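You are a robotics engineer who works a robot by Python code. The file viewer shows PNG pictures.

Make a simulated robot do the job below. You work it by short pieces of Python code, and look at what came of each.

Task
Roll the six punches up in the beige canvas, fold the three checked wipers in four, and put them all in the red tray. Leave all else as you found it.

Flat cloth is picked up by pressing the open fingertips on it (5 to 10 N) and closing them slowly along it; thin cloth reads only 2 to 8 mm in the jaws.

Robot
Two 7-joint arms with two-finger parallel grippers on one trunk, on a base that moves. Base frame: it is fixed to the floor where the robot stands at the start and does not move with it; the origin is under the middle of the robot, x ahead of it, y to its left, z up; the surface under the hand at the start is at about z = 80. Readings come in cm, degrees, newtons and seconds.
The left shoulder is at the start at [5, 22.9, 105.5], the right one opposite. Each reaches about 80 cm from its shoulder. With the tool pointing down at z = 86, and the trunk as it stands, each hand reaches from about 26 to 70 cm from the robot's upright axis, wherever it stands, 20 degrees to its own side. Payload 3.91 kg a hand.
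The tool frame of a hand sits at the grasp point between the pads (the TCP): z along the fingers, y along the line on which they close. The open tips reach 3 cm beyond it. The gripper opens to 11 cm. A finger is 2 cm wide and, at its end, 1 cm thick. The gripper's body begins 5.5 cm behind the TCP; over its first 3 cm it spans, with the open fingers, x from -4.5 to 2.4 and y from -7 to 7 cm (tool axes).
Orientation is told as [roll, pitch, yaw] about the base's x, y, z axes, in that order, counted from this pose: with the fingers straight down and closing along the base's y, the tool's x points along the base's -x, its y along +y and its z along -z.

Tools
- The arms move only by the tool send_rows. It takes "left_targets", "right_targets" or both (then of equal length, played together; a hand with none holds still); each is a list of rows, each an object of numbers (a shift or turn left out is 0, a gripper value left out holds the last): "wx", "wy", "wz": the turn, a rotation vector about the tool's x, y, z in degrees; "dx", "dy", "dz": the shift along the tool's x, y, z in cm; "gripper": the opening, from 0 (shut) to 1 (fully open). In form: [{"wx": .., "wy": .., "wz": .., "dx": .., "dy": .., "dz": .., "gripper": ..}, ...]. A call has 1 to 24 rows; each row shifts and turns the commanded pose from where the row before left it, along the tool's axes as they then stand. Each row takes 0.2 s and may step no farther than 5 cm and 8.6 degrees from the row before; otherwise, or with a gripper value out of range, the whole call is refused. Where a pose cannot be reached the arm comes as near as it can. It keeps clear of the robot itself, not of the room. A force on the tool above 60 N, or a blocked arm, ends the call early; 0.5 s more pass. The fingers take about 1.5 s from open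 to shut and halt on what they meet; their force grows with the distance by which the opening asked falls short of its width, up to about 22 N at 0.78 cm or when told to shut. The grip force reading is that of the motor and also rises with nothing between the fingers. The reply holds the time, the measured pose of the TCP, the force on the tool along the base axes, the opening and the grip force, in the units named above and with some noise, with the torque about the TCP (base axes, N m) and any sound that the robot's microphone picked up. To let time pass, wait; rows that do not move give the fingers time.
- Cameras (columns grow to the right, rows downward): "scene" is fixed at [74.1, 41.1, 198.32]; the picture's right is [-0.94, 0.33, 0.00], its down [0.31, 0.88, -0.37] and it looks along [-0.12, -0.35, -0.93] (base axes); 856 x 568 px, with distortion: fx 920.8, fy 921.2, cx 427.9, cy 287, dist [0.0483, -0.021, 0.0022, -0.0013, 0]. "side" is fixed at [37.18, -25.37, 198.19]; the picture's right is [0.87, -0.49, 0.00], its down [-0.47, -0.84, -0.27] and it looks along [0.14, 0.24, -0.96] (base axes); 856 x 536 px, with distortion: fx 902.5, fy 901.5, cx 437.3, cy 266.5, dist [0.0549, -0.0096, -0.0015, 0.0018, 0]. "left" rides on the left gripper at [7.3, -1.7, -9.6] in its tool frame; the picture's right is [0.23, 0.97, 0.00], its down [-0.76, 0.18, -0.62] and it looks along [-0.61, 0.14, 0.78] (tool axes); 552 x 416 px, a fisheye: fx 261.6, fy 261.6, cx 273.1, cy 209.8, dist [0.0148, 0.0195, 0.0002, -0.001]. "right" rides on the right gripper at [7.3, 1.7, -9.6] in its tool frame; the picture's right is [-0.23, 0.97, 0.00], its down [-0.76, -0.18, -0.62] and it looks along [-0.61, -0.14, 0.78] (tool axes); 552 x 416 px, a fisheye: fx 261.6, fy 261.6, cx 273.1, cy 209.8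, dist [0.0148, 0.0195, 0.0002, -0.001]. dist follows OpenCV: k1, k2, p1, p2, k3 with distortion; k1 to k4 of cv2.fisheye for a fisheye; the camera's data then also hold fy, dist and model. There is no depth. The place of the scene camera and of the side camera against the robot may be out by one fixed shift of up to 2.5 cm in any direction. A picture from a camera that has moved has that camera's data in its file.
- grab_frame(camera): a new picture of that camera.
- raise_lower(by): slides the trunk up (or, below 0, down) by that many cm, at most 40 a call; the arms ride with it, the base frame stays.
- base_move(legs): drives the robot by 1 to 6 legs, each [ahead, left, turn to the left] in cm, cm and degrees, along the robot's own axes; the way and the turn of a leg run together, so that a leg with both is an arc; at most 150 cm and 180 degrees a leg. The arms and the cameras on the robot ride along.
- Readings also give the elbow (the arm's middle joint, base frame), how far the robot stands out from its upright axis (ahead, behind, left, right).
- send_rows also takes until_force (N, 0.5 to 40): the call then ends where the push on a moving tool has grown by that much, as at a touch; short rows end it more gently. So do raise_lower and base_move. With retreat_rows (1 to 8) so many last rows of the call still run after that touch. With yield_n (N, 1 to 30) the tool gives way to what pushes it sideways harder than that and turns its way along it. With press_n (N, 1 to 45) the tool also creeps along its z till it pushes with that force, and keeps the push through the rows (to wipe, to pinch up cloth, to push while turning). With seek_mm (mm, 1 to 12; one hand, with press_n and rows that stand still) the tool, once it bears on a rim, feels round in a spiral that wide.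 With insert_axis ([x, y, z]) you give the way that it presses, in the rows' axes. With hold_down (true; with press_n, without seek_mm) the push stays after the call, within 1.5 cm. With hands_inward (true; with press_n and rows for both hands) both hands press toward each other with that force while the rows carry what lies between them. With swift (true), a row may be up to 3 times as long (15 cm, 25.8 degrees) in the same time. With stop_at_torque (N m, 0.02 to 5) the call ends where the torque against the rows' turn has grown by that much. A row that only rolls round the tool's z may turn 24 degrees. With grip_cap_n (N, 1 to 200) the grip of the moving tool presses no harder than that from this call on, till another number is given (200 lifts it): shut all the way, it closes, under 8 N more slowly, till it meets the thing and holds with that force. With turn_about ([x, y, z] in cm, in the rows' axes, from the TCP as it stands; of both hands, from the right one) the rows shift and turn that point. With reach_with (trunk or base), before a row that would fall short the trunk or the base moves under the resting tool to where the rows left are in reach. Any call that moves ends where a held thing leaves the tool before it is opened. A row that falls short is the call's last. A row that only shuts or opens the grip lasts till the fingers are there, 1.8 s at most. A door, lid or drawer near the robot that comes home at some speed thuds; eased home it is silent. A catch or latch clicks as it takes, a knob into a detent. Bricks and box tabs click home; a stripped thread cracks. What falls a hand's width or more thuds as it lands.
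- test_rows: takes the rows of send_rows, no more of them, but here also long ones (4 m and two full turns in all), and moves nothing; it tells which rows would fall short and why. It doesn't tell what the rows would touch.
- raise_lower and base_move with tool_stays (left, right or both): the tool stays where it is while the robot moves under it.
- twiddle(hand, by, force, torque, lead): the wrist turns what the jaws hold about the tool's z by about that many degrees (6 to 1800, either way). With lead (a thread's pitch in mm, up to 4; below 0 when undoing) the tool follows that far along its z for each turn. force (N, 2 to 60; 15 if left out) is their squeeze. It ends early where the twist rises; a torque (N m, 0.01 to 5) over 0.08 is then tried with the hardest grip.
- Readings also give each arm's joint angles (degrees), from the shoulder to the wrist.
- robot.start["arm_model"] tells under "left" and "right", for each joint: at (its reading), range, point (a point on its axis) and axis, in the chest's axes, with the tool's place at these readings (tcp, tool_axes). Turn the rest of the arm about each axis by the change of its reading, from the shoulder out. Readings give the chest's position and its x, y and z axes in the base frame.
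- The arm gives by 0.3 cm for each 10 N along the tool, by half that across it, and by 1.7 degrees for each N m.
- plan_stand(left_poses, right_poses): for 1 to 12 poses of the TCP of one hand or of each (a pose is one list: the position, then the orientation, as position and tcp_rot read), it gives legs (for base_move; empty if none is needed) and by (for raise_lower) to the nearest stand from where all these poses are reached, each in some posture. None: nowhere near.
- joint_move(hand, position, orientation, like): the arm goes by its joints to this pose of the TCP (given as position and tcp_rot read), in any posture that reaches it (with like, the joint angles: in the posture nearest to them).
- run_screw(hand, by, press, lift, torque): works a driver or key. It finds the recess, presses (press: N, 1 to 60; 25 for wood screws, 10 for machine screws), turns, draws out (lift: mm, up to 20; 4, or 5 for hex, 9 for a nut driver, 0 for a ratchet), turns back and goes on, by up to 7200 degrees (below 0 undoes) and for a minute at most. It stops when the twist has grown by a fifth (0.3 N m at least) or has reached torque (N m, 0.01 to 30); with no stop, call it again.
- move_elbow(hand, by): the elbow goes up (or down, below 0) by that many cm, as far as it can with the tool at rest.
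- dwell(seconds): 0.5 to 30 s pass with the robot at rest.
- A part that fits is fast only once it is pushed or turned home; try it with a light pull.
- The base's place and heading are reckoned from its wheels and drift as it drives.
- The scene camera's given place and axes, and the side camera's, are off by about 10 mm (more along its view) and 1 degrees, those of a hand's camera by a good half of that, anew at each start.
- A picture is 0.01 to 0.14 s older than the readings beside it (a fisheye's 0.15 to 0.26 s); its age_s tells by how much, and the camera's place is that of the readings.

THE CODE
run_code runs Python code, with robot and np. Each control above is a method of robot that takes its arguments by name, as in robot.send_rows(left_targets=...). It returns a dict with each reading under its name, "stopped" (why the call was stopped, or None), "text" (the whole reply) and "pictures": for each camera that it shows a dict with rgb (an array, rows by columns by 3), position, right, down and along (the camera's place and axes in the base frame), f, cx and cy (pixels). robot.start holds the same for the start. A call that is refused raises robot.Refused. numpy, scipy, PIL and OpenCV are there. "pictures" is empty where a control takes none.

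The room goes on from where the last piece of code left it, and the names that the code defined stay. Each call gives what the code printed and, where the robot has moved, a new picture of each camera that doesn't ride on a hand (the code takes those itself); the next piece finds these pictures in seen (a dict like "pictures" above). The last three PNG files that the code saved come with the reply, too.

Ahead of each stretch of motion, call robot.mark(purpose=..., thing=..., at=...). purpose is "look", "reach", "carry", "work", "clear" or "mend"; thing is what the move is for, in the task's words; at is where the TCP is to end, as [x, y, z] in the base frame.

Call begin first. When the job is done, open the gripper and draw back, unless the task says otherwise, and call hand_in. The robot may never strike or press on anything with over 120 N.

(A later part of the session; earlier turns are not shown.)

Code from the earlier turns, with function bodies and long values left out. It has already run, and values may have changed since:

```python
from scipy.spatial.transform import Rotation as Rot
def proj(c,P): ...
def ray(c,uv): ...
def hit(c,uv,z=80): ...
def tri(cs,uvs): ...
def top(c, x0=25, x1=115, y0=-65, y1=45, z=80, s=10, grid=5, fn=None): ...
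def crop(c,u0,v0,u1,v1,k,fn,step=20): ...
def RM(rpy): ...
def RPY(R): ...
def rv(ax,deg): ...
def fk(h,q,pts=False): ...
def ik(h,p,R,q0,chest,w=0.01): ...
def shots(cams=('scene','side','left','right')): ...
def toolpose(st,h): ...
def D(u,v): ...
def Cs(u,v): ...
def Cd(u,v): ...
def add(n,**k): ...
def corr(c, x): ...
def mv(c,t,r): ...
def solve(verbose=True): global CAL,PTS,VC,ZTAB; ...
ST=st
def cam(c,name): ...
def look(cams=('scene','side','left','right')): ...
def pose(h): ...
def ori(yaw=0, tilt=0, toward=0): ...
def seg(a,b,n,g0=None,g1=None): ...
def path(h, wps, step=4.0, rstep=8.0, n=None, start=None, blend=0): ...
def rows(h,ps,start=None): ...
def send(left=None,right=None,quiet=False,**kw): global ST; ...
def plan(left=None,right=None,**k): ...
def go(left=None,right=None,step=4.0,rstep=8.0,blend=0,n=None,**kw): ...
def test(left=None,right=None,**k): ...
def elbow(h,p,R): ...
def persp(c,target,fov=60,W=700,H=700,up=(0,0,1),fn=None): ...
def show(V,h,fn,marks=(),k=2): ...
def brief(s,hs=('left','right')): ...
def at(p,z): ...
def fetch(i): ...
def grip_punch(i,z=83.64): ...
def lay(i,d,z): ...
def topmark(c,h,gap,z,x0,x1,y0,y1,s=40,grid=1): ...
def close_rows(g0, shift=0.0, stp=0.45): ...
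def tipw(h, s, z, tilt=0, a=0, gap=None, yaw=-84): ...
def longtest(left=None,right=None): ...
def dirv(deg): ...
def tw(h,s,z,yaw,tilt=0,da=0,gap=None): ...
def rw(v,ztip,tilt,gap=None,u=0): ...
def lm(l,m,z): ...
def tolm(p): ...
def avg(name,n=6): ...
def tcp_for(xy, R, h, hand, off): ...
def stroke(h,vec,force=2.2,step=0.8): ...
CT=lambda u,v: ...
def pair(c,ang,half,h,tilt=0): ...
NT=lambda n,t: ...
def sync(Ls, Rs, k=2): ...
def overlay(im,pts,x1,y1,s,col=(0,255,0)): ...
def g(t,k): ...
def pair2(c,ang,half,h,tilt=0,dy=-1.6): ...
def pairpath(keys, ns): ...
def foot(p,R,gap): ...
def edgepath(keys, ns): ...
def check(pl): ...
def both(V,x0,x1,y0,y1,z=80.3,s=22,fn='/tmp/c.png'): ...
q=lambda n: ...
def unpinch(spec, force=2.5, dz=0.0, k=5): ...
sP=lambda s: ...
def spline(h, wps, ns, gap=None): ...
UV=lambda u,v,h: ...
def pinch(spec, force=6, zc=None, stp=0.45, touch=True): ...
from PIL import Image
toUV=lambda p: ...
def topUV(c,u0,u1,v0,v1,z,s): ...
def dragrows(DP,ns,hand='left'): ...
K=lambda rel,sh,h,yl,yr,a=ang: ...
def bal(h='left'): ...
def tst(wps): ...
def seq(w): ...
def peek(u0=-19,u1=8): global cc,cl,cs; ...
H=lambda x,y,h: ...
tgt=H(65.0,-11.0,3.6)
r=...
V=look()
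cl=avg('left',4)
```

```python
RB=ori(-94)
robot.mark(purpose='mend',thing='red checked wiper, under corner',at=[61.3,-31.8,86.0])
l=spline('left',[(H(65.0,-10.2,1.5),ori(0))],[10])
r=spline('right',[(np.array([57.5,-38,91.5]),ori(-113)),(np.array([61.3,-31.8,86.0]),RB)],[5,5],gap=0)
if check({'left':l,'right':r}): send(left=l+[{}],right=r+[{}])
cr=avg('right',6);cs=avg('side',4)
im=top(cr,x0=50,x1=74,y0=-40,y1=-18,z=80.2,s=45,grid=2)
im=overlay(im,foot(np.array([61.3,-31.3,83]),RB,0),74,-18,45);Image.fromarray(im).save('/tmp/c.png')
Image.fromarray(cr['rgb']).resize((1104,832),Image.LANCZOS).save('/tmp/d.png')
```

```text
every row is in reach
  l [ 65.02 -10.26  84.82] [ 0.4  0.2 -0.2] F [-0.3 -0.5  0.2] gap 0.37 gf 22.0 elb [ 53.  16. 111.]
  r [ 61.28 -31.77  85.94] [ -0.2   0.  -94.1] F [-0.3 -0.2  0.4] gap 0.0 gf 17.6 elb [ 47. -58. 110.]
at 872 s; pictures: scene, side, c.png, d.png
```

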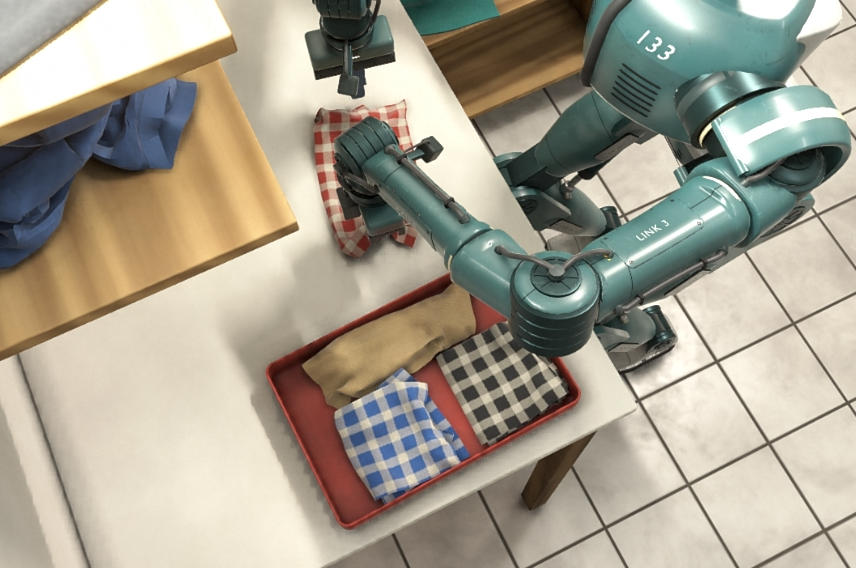

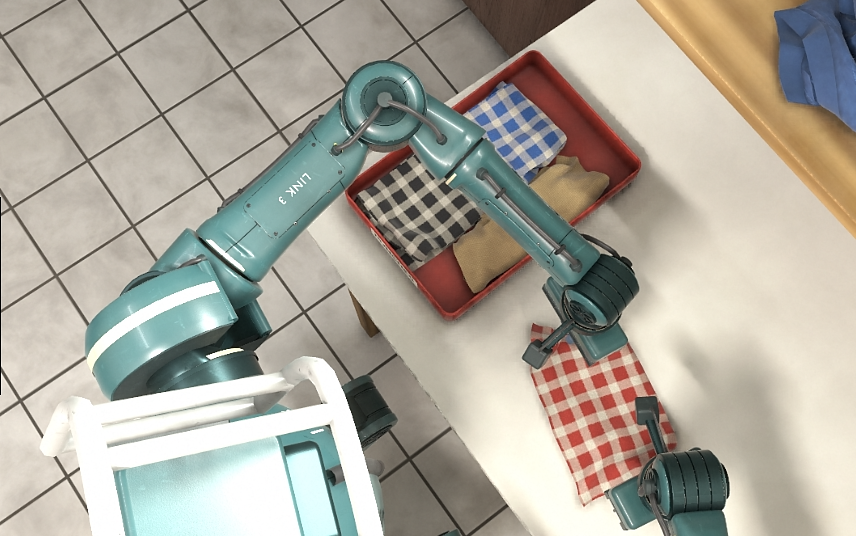

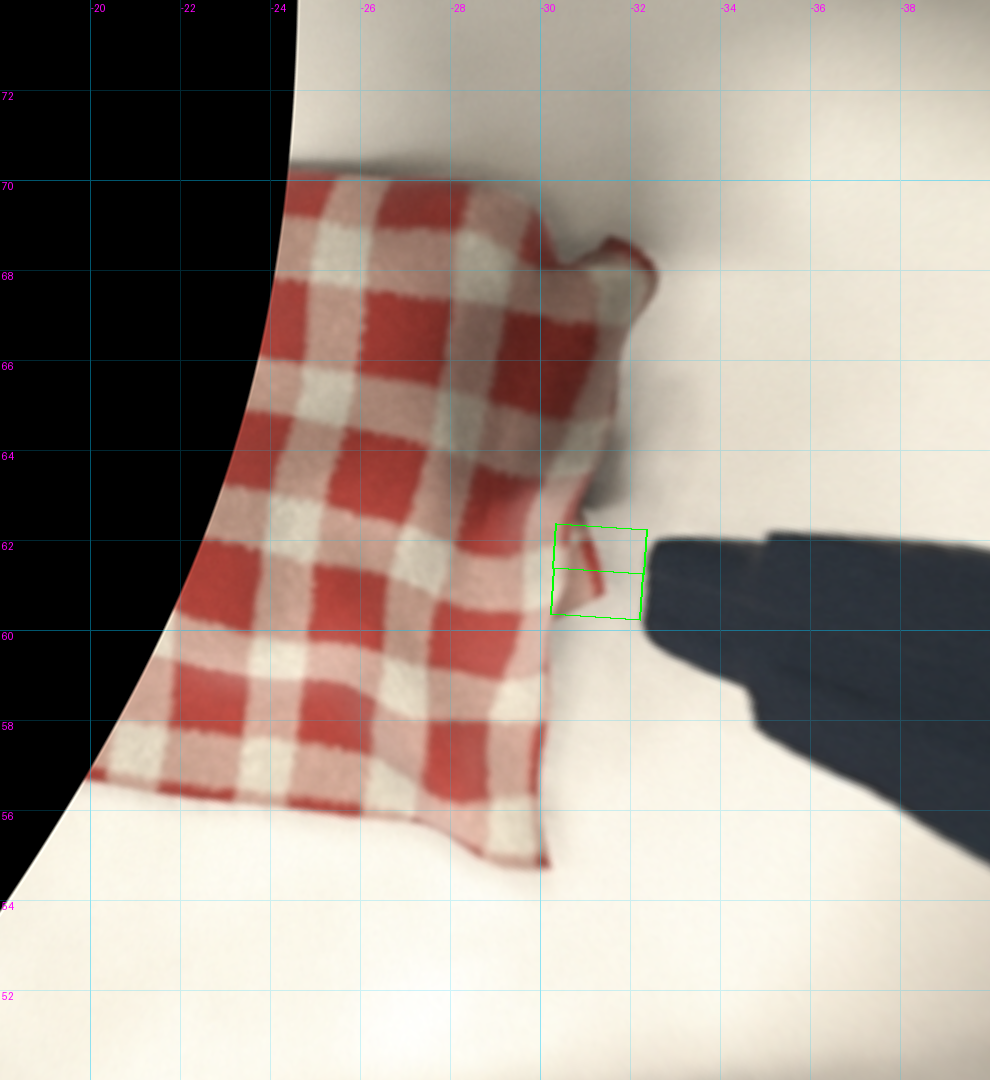

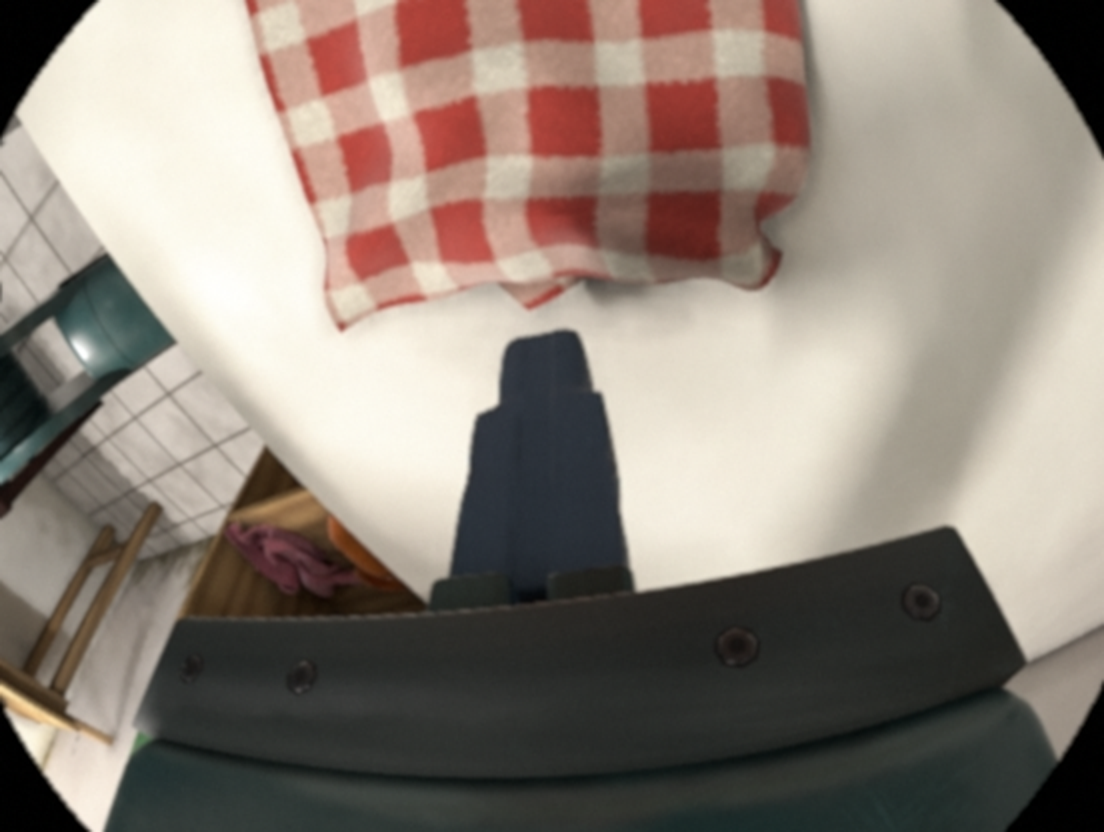

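```python
robot.mark(purpose='mend',thing='red checked wiper, under corner',at=[59.6,-32.5,82.95])
go(right=[(np.array([61.2,-31.6,83.9]),RB),(np.array([61.2,-31.3,83.25]),RB)],step=0.8,until_force=4,quiet=True)
send(right=[{}]*3,press_n=4)
R=pose('right')[1]
def drag(h,d,n,force=4):
    R=pose(h)[1];dd=R.T@np.array([d[0],d[1],0.])/n
    return send(**{h:[{'dx':float(dd[0]),'dy':float(dd[1])}]*n+[{}]},press_n=force)
drag('right',(-1.6,-1.2),4)
cr=avg('right',4)
im=top(cr,x0=50,x1=74,y0=-40,y1=-18,z=80.2,s=40,grid=2);Image.fromarray(im).save('/tmp/c.png')
```

```text
r [ 61.2  -31.31  82.92] [  0.3  -0.1 -93.7] F [-0.5 -0.4  2. ] gap 0.0 gf 17.6 elb [ 48. -57. 109.]
  r [ 59.63 -32.45  82.9 ] [  0.4   0.1 -93.7] F [0.3 0.8 5. ] gap 0.0 gf 17.3 elb [ 46. -59. 108.]
at 876 s; pictures: scene, side, c.png
```

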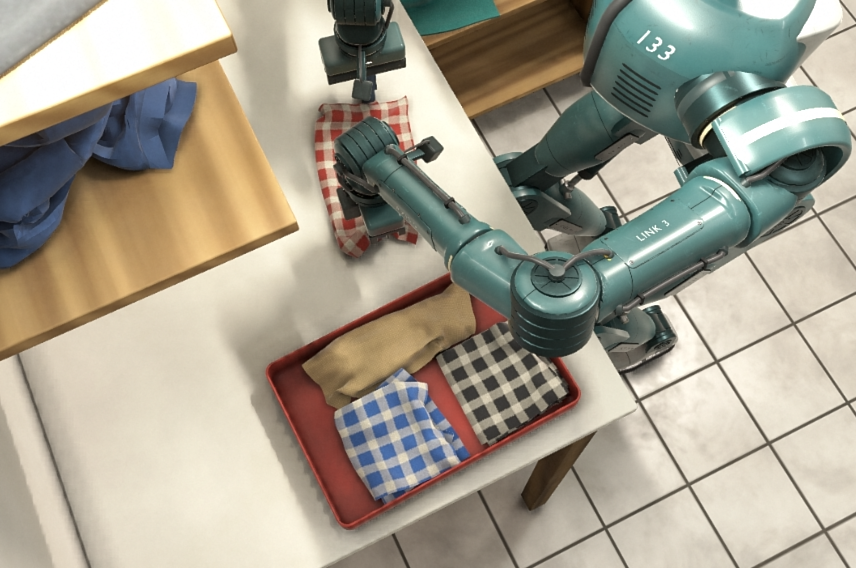

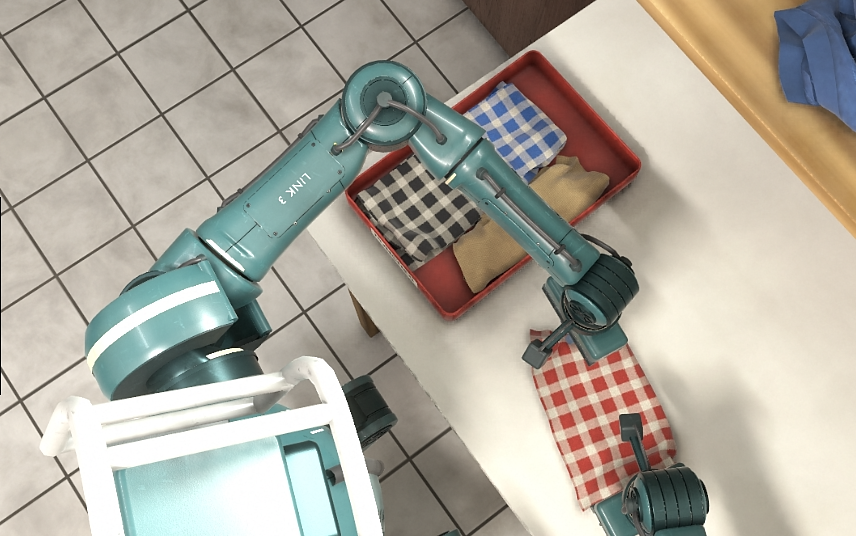

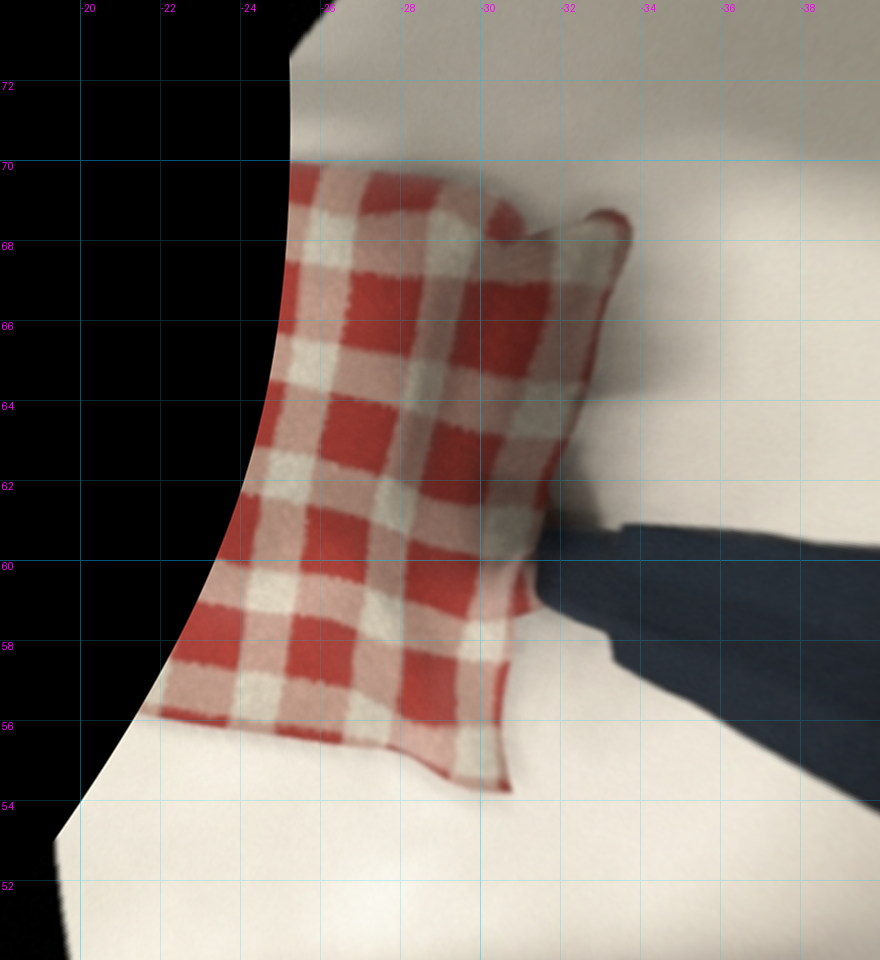

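```python
robot.mark(purpose='mend',thing='red checked wiper, under corner',at=[55.0,-32.4,82.95])
drag('right',(-4.6,0.1),8)
cr=avg('right',4)
im=top(cr,x0=48,x1=72,y0=-40,y1=-18,z=80.2,s=40,grid=2);Image.fromarray(im).save('/tmp/c.png')
V=look();both(V,46,78,-40,0,z=80.5,s=22,fn='/tmp/d.png')
Image.fromarray(np.hstack([V['left']['rgb'],V['right']['rgb']])).resize((1656,624)).save('/tmp/h.png')
```

```text
r [ 55.09 -32.34  82.96] [  0.4   0.  -93.6] F [0.6 0.5 2.9] gap 0.0 gf 17.4 elb [ 45. -60. 108.]
at 878 s; pictures: scene, side, c.png, d.png, h.png
```

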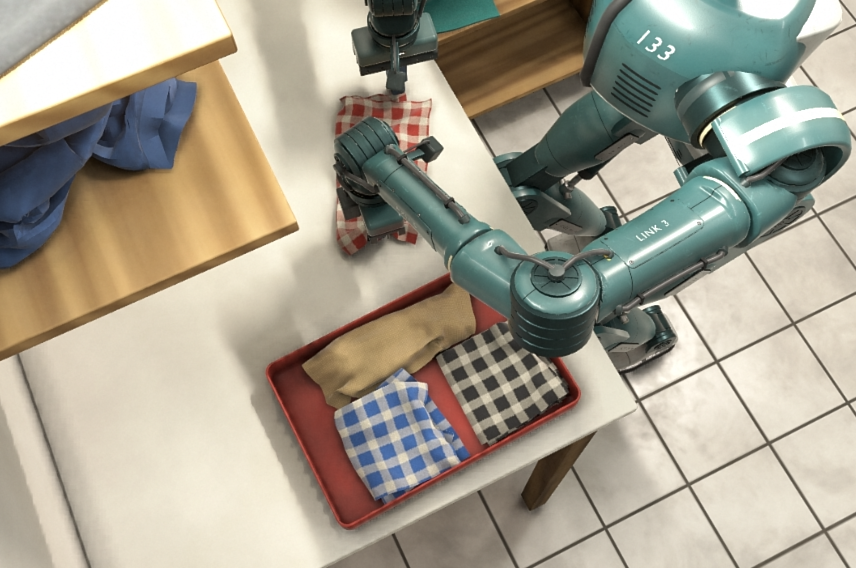

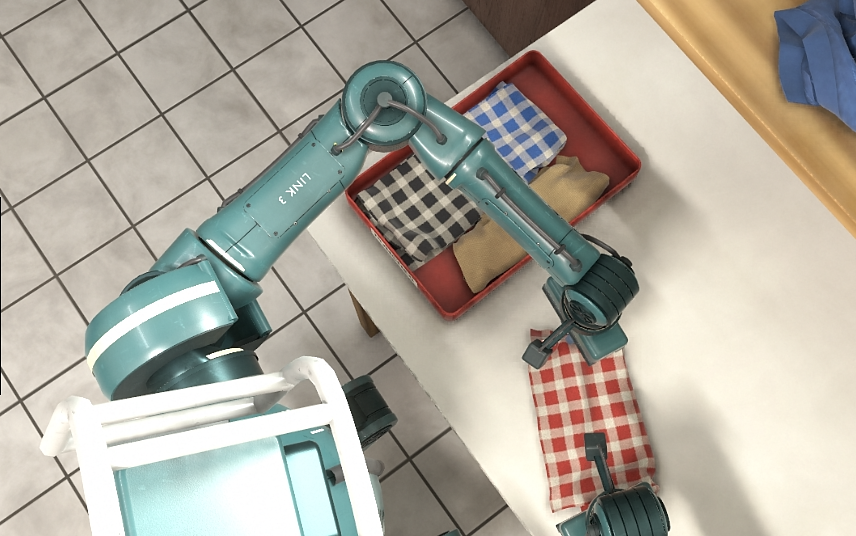

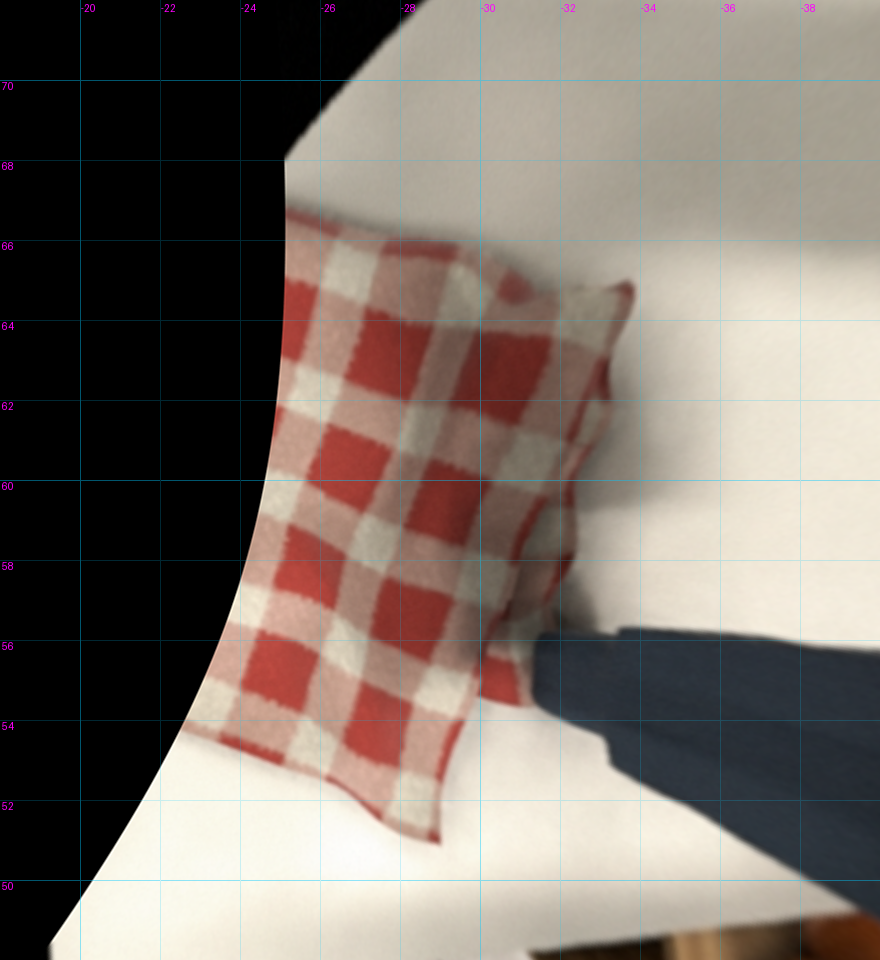

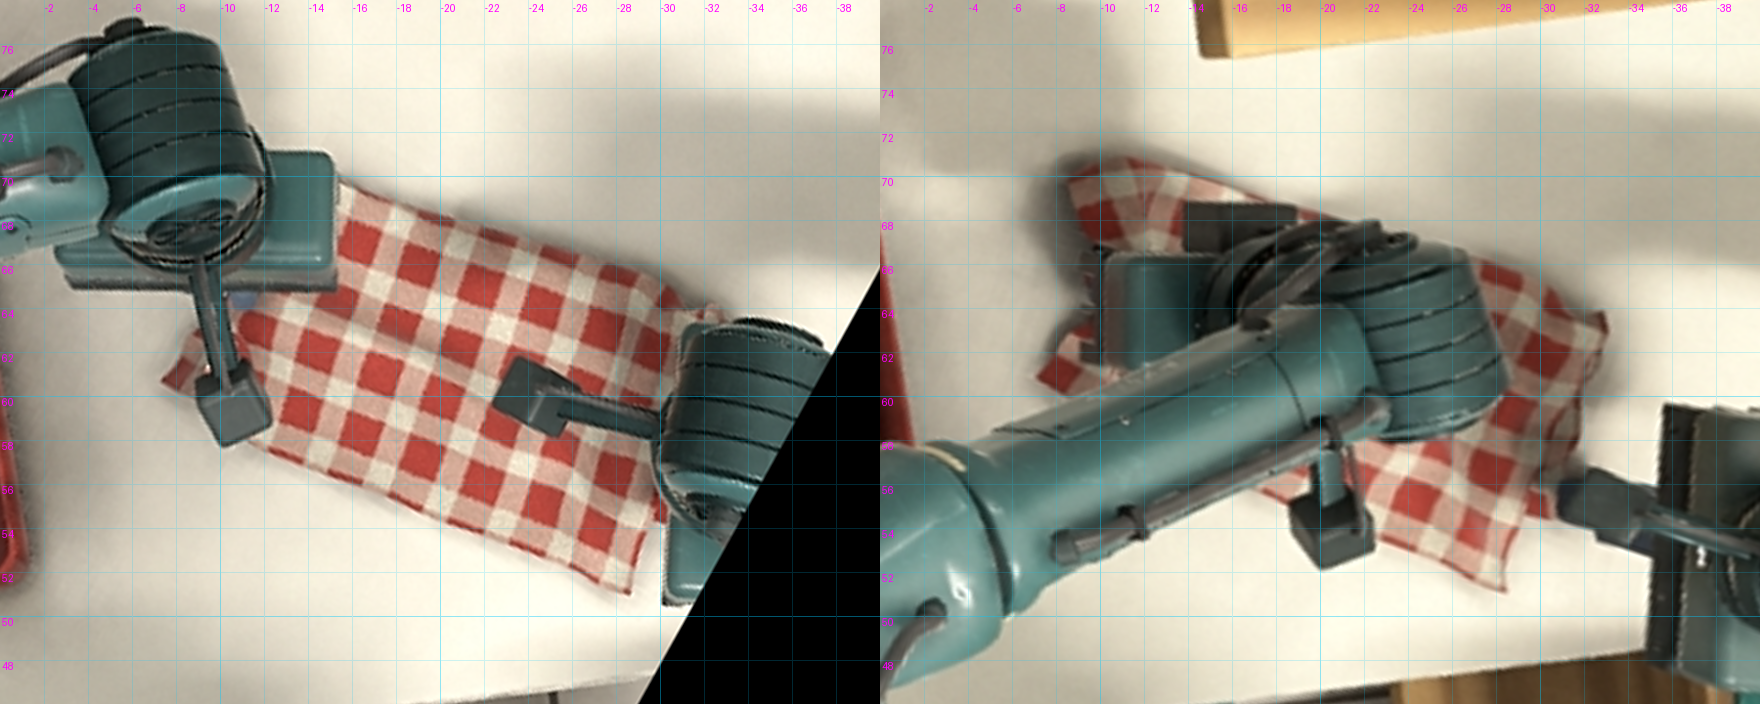

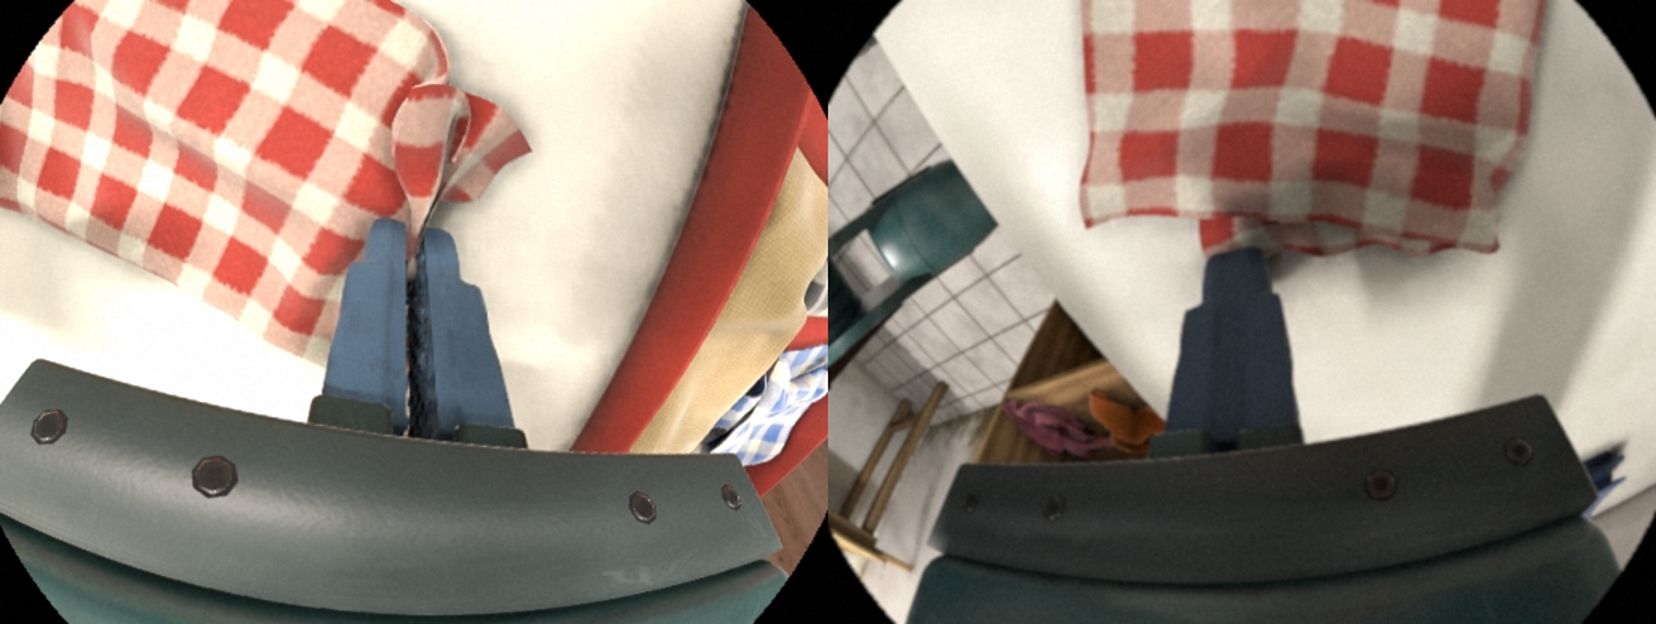

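```python
fB=np.array([55.15,-31.6]);g0=3.0
def two(fB,ang,g,z,lean):
    # finger B at fB, the other finger along heading ang; lean>0 lowers finger B
    c=fB+dirv(ang)[:2]*(g+1)/2
    R=ori(ang-90,lean,ang)
    return at(c,z)-R[:,2]*3+np.array([0,0,-3.]),R
p1,R1=two(fB,0,g0,85.0,1.9)
print(p1,R1[:,1], [ (p1+R1@np.array([0,s*(g0+1)/2,3])).round(2) for s in(-1,1)])
robot.mark(purpose='mend',thing='red checked wiper, free end',at=[float(p1[0]),float(p1[1]),83.1])
p,R=pose('right')
r=rows('right',[(p+[0,-0.1,1.0],R,None),(at((p[:2]+p1[:2])/2,85.2),R1,g0),(p1,R1,None)])+[{}]*2
send(right=r)
t0=np.array(ST['right_torque']);f0=np.array(ST['right_force'])
cr=avg('right',5)
im=top(cr,x0=48,x1=70,y0=-40,y1=-22,z=80.3,s=45,grid=2)
im=overlay(im,foot(p1-[0,0,2],R1,g0),70,-22,45);Image.fromarray(im).save('/tmp/c.png')
```

```text
[ 57.05 -31.6   85.  ] [1.   0.   0.03] [array([ 55.15, -31.6 ,  81.93]), array([ 59.15, -31.6 ,  82.07])]
  r [ 57.01 -31.63  84.88] [  1.6  -0.1 -90.3] F [-0.6 -0.3  0.3] gap 3.0 gf 0.1 elb [ 46. -59. 109.]
at 879 s; pictures: scene, side, c.png
```

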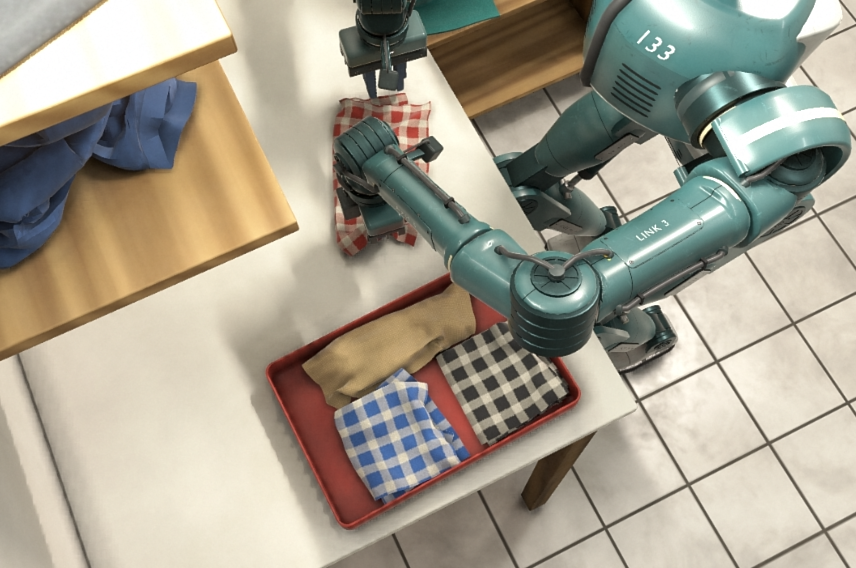

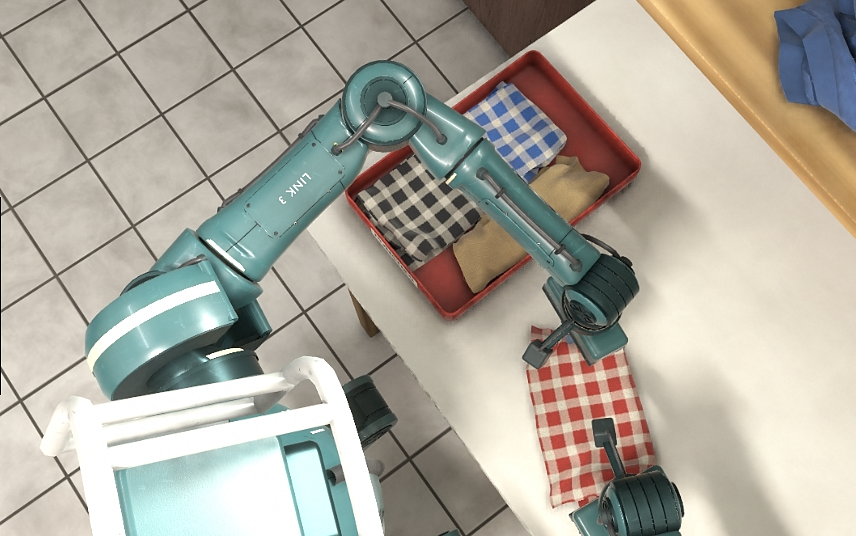

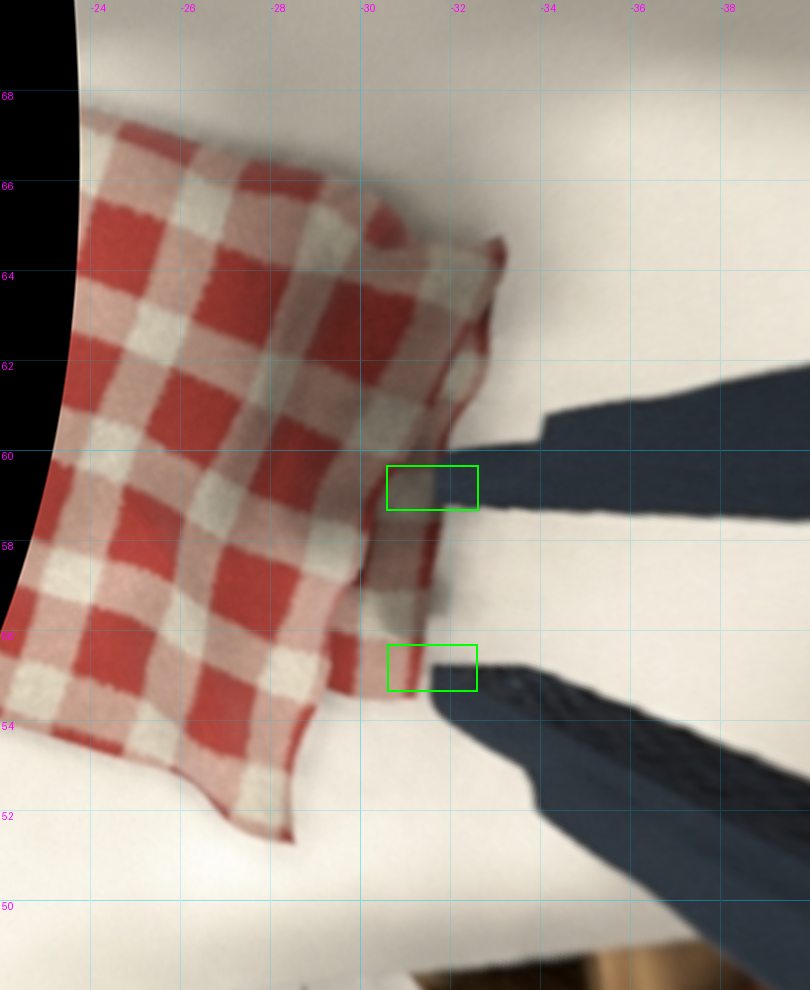

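```python
fB=np.array([55.2,-30.85]);g0=4.0;lean=1.7
pa,Ra=two(fB,0,g0,84.2,lean);pb,_=two(fB,0,g0,83.35,lean)
send(right=rows('right',[(pa,Ra,g0),(pa,Ra,None),(pb,Ra,None)]),until_force=4,quiet=True)
send(right=[{}]*4,press_n=5,quiet=True);o=bal('right')
cr=avg('right',4);crop(cr,120,0,440,220,4,'/tmp/c.png')
```

```text
F [ 0.1 -0.7  5.1] offset along tool y (cm) -2.89 [1.7, 0.4, -89.8] [57.6, -30.88, 83.01]
at 881 s; pictures: scene, side, c.png
```

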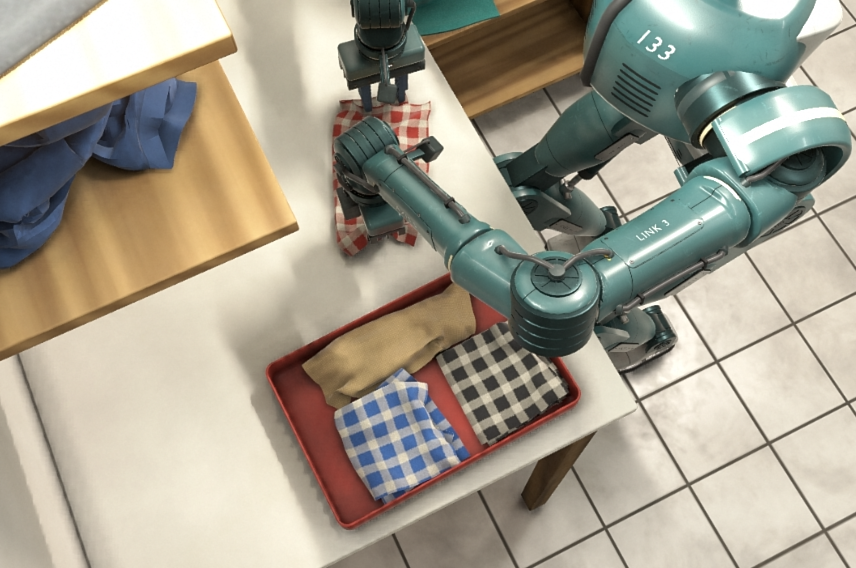

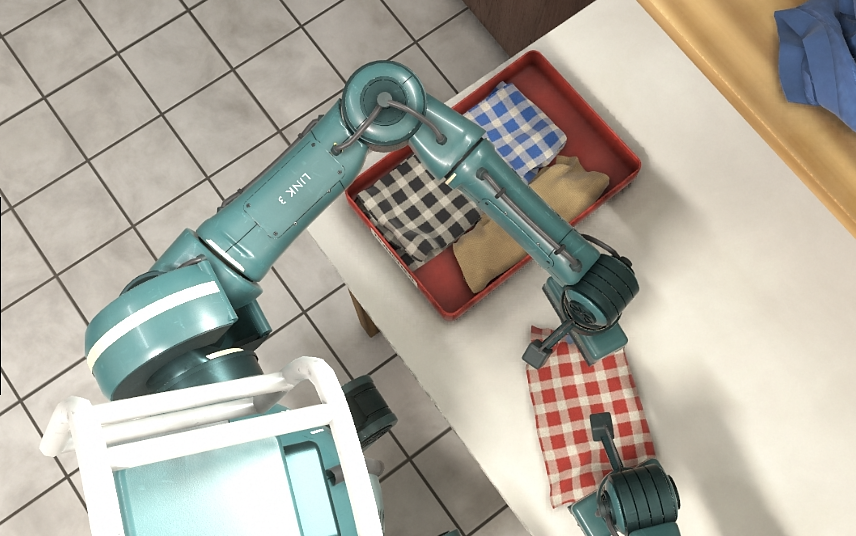

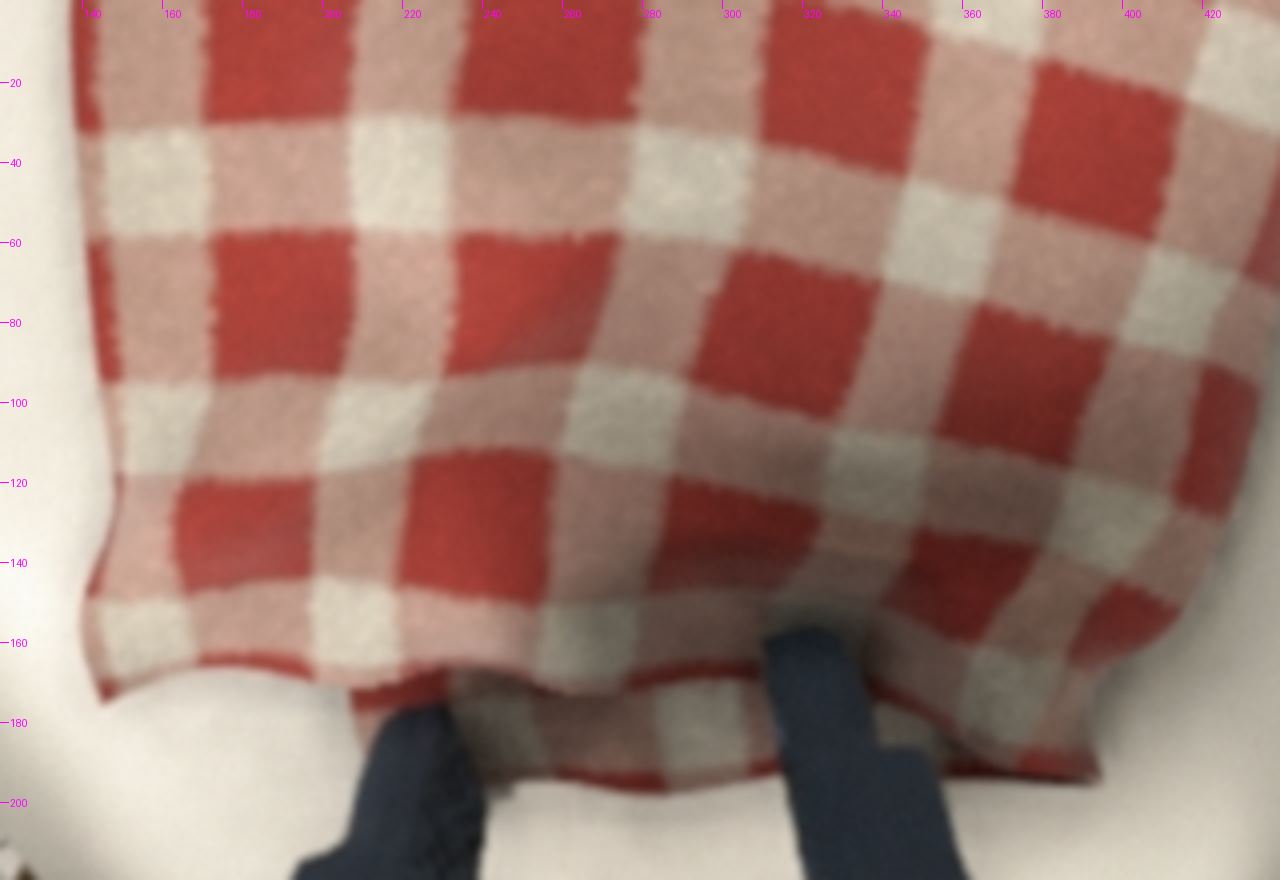

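```python
tot=0
for i in range(4):
    send(right=[{'wx':0.25},{},{}],press_n=5,quiet=True);tot+=0.25;o=bal('right')
    if o>-2.0: break
print(tot)
```

```text
F [ 0.1 -0.7  4.9] offset along tool y (cm) -2.8 [1.6, 0.4, -89.8] [57.6, -30.87, 83.01]
F [ 0.4 -0.2  2.9] offset along tool y (cm) -3.24 [1.3, -0.1, -89.8] [57.62, -30.85, 83.01]
F [ 0.3 -0.6  4.4] offset along tool y (cm) -1.61 [0.8, 0.1, -89.8] [57.64, -30.86, 82.98]
0.75
at 884 s; pictures: scene, side
```

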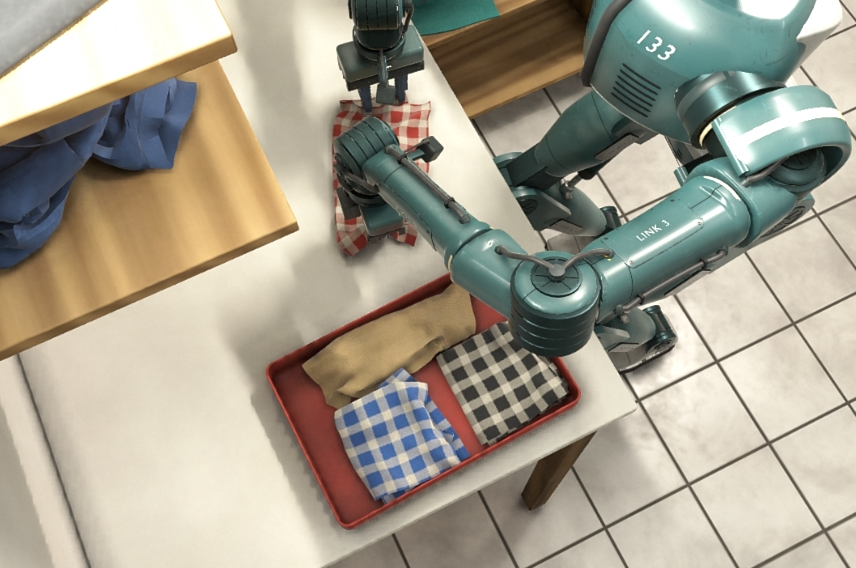

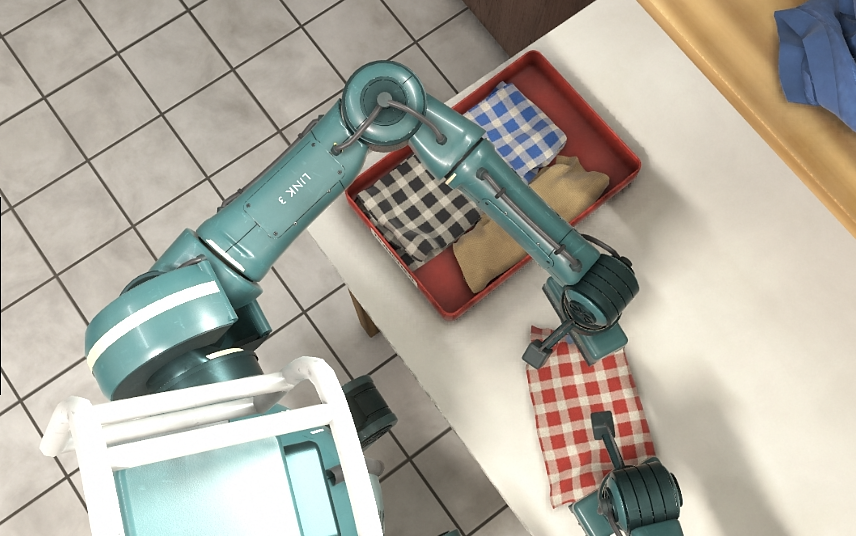

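```python
N=9;ps=[]
for i in range(N+1):
    t=i/N;m=np.array([g0+1,0.])+t*4.1*dirv(-17)[:2]
    p_,R_=two(fB,np.degrees(np.arctan2(m[1],m[0])),np.hypot(*m)-1,83.0,0.95-0.55*t);ps.append((p_,R_,np.hypot(*m)-1))
r=rows('right',ps[1:],start=ps[0][:2])
for x in r: x['dz']=0.0
robot.mark(purpose='mend',thing='red checked wiper, free end',at=[float(x) for x in ps[-1][0]])
send(right=r+[{}]*2,press_n=5);o=bal('right')
cr=avg('right',4)
im=top(cr,x0=48,x1=74,y0=-40,y1=-22,z=80.3,s=38,grid=2);Image.fromarray(im).save('/tmp/c.png')
V=look();both(V,46,78,-40,0,z=80.5,s=22,fn='/tmp/d.png')
```

```text
r [ 59.58 -31.45  82.95] [  0.2   0.3 -97.5] F [-1.7 -0.4  5.3] gap 8.03 gf 0.1 elb [ 47. -58. 108.]
F [-1.1 -0.1  5. ] offset along tool y (cm) -1.43 [0.2, 0.3, -97.5] [59.58, -31.45, 82.95]
at 886 s; pictures: scene, side, c.png, d.png
```

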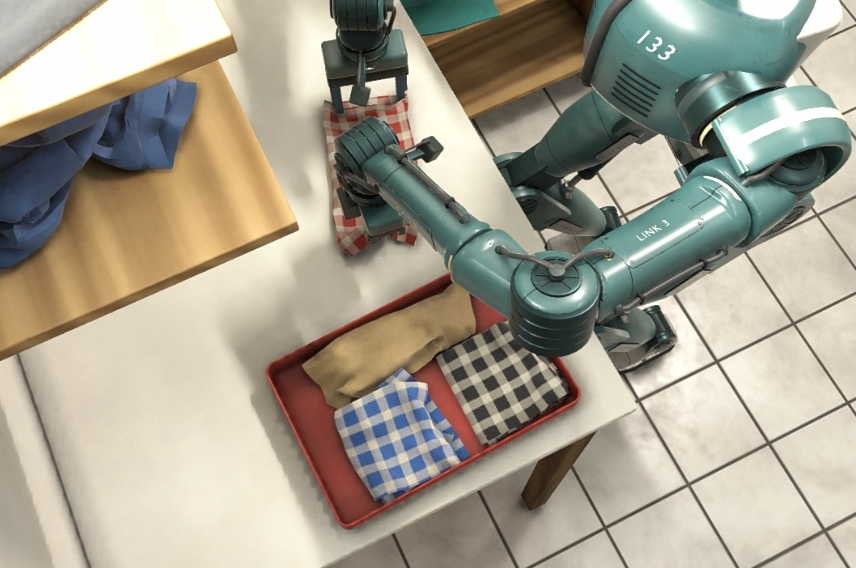

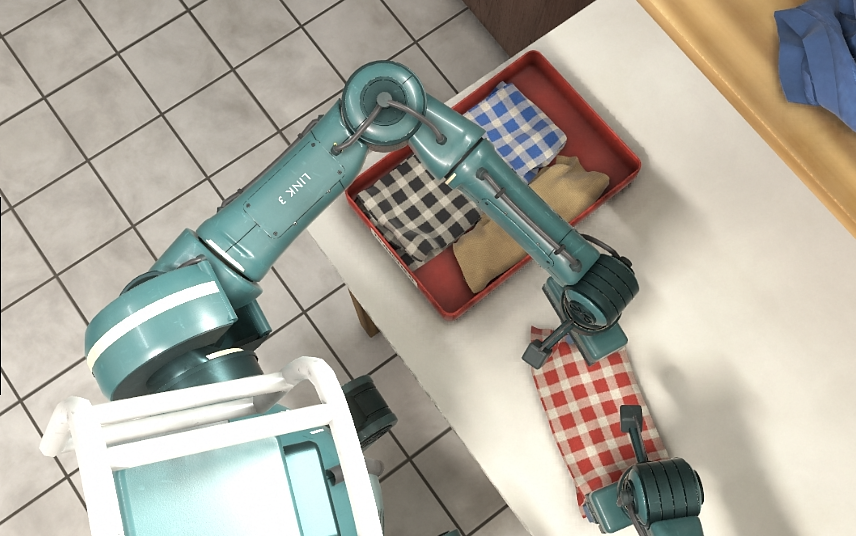

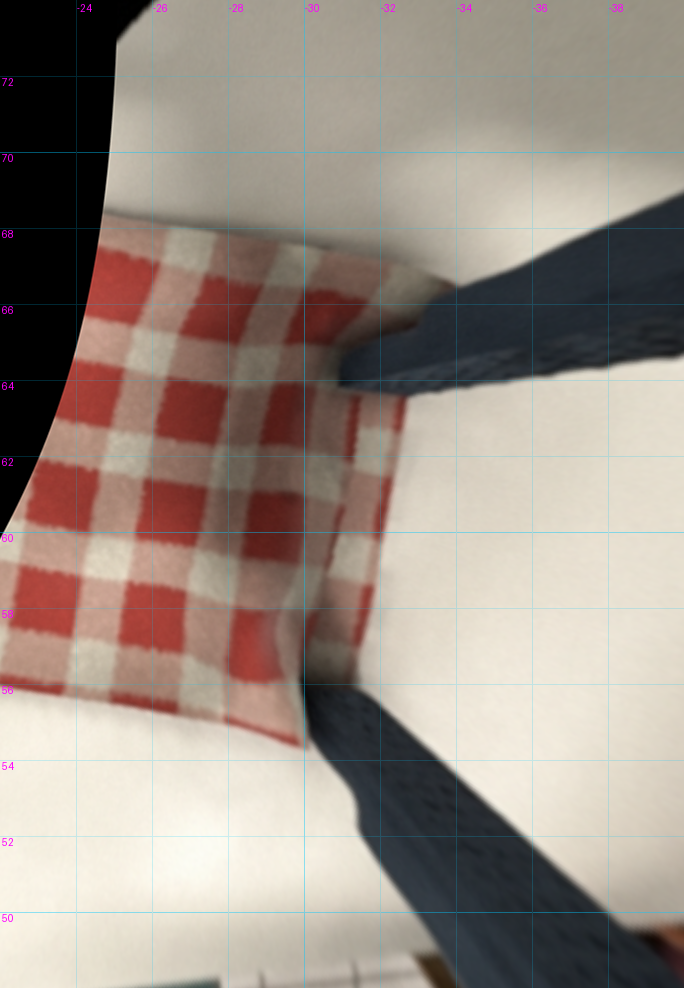

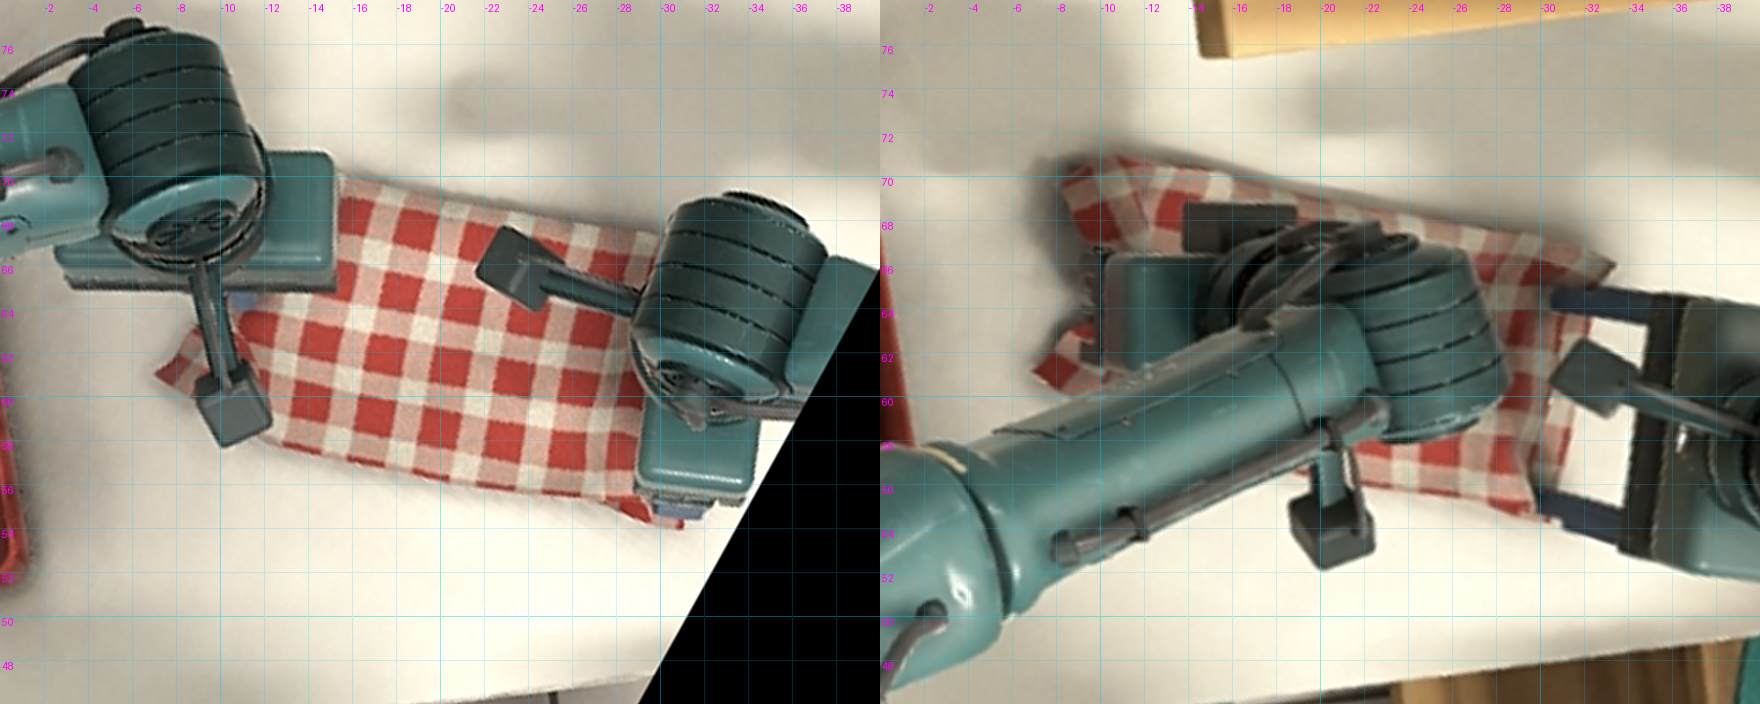

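```python
robot.mark(purpose='mend',thing='red checked wiper, held end',at=[65.3,-8.2,83.5])
RS=ori(-6)@Rot.from_rotvec([np.radians(1.3),0,0]).as_matrix()
go(left=[(np.array([65.0,-10.2,83.9]),RS)],step=0.5,n=3,until_force=4,quiet=True)
unpinch({'left':(4.6,2.2*dirv(82))},force=3.5,dz=0.2,k=7)
cl=avg('left',4);crop(cl,80,0,460,300,3.2,'/tmp/c.png')
V=look();both(V,46,78,-40,0,z=80.5,s=22,fn='/tmp/d.png')
```

```text
l [65.29 -8.13 83.46] [-1.6 -0.2 -5.9] F [-0.5 -1.9  2.8] gap 4.51 gf 0.0 elb [ 53.  19. 110.]
at 890 s; pictures: scene, side, c.png, d.png
```

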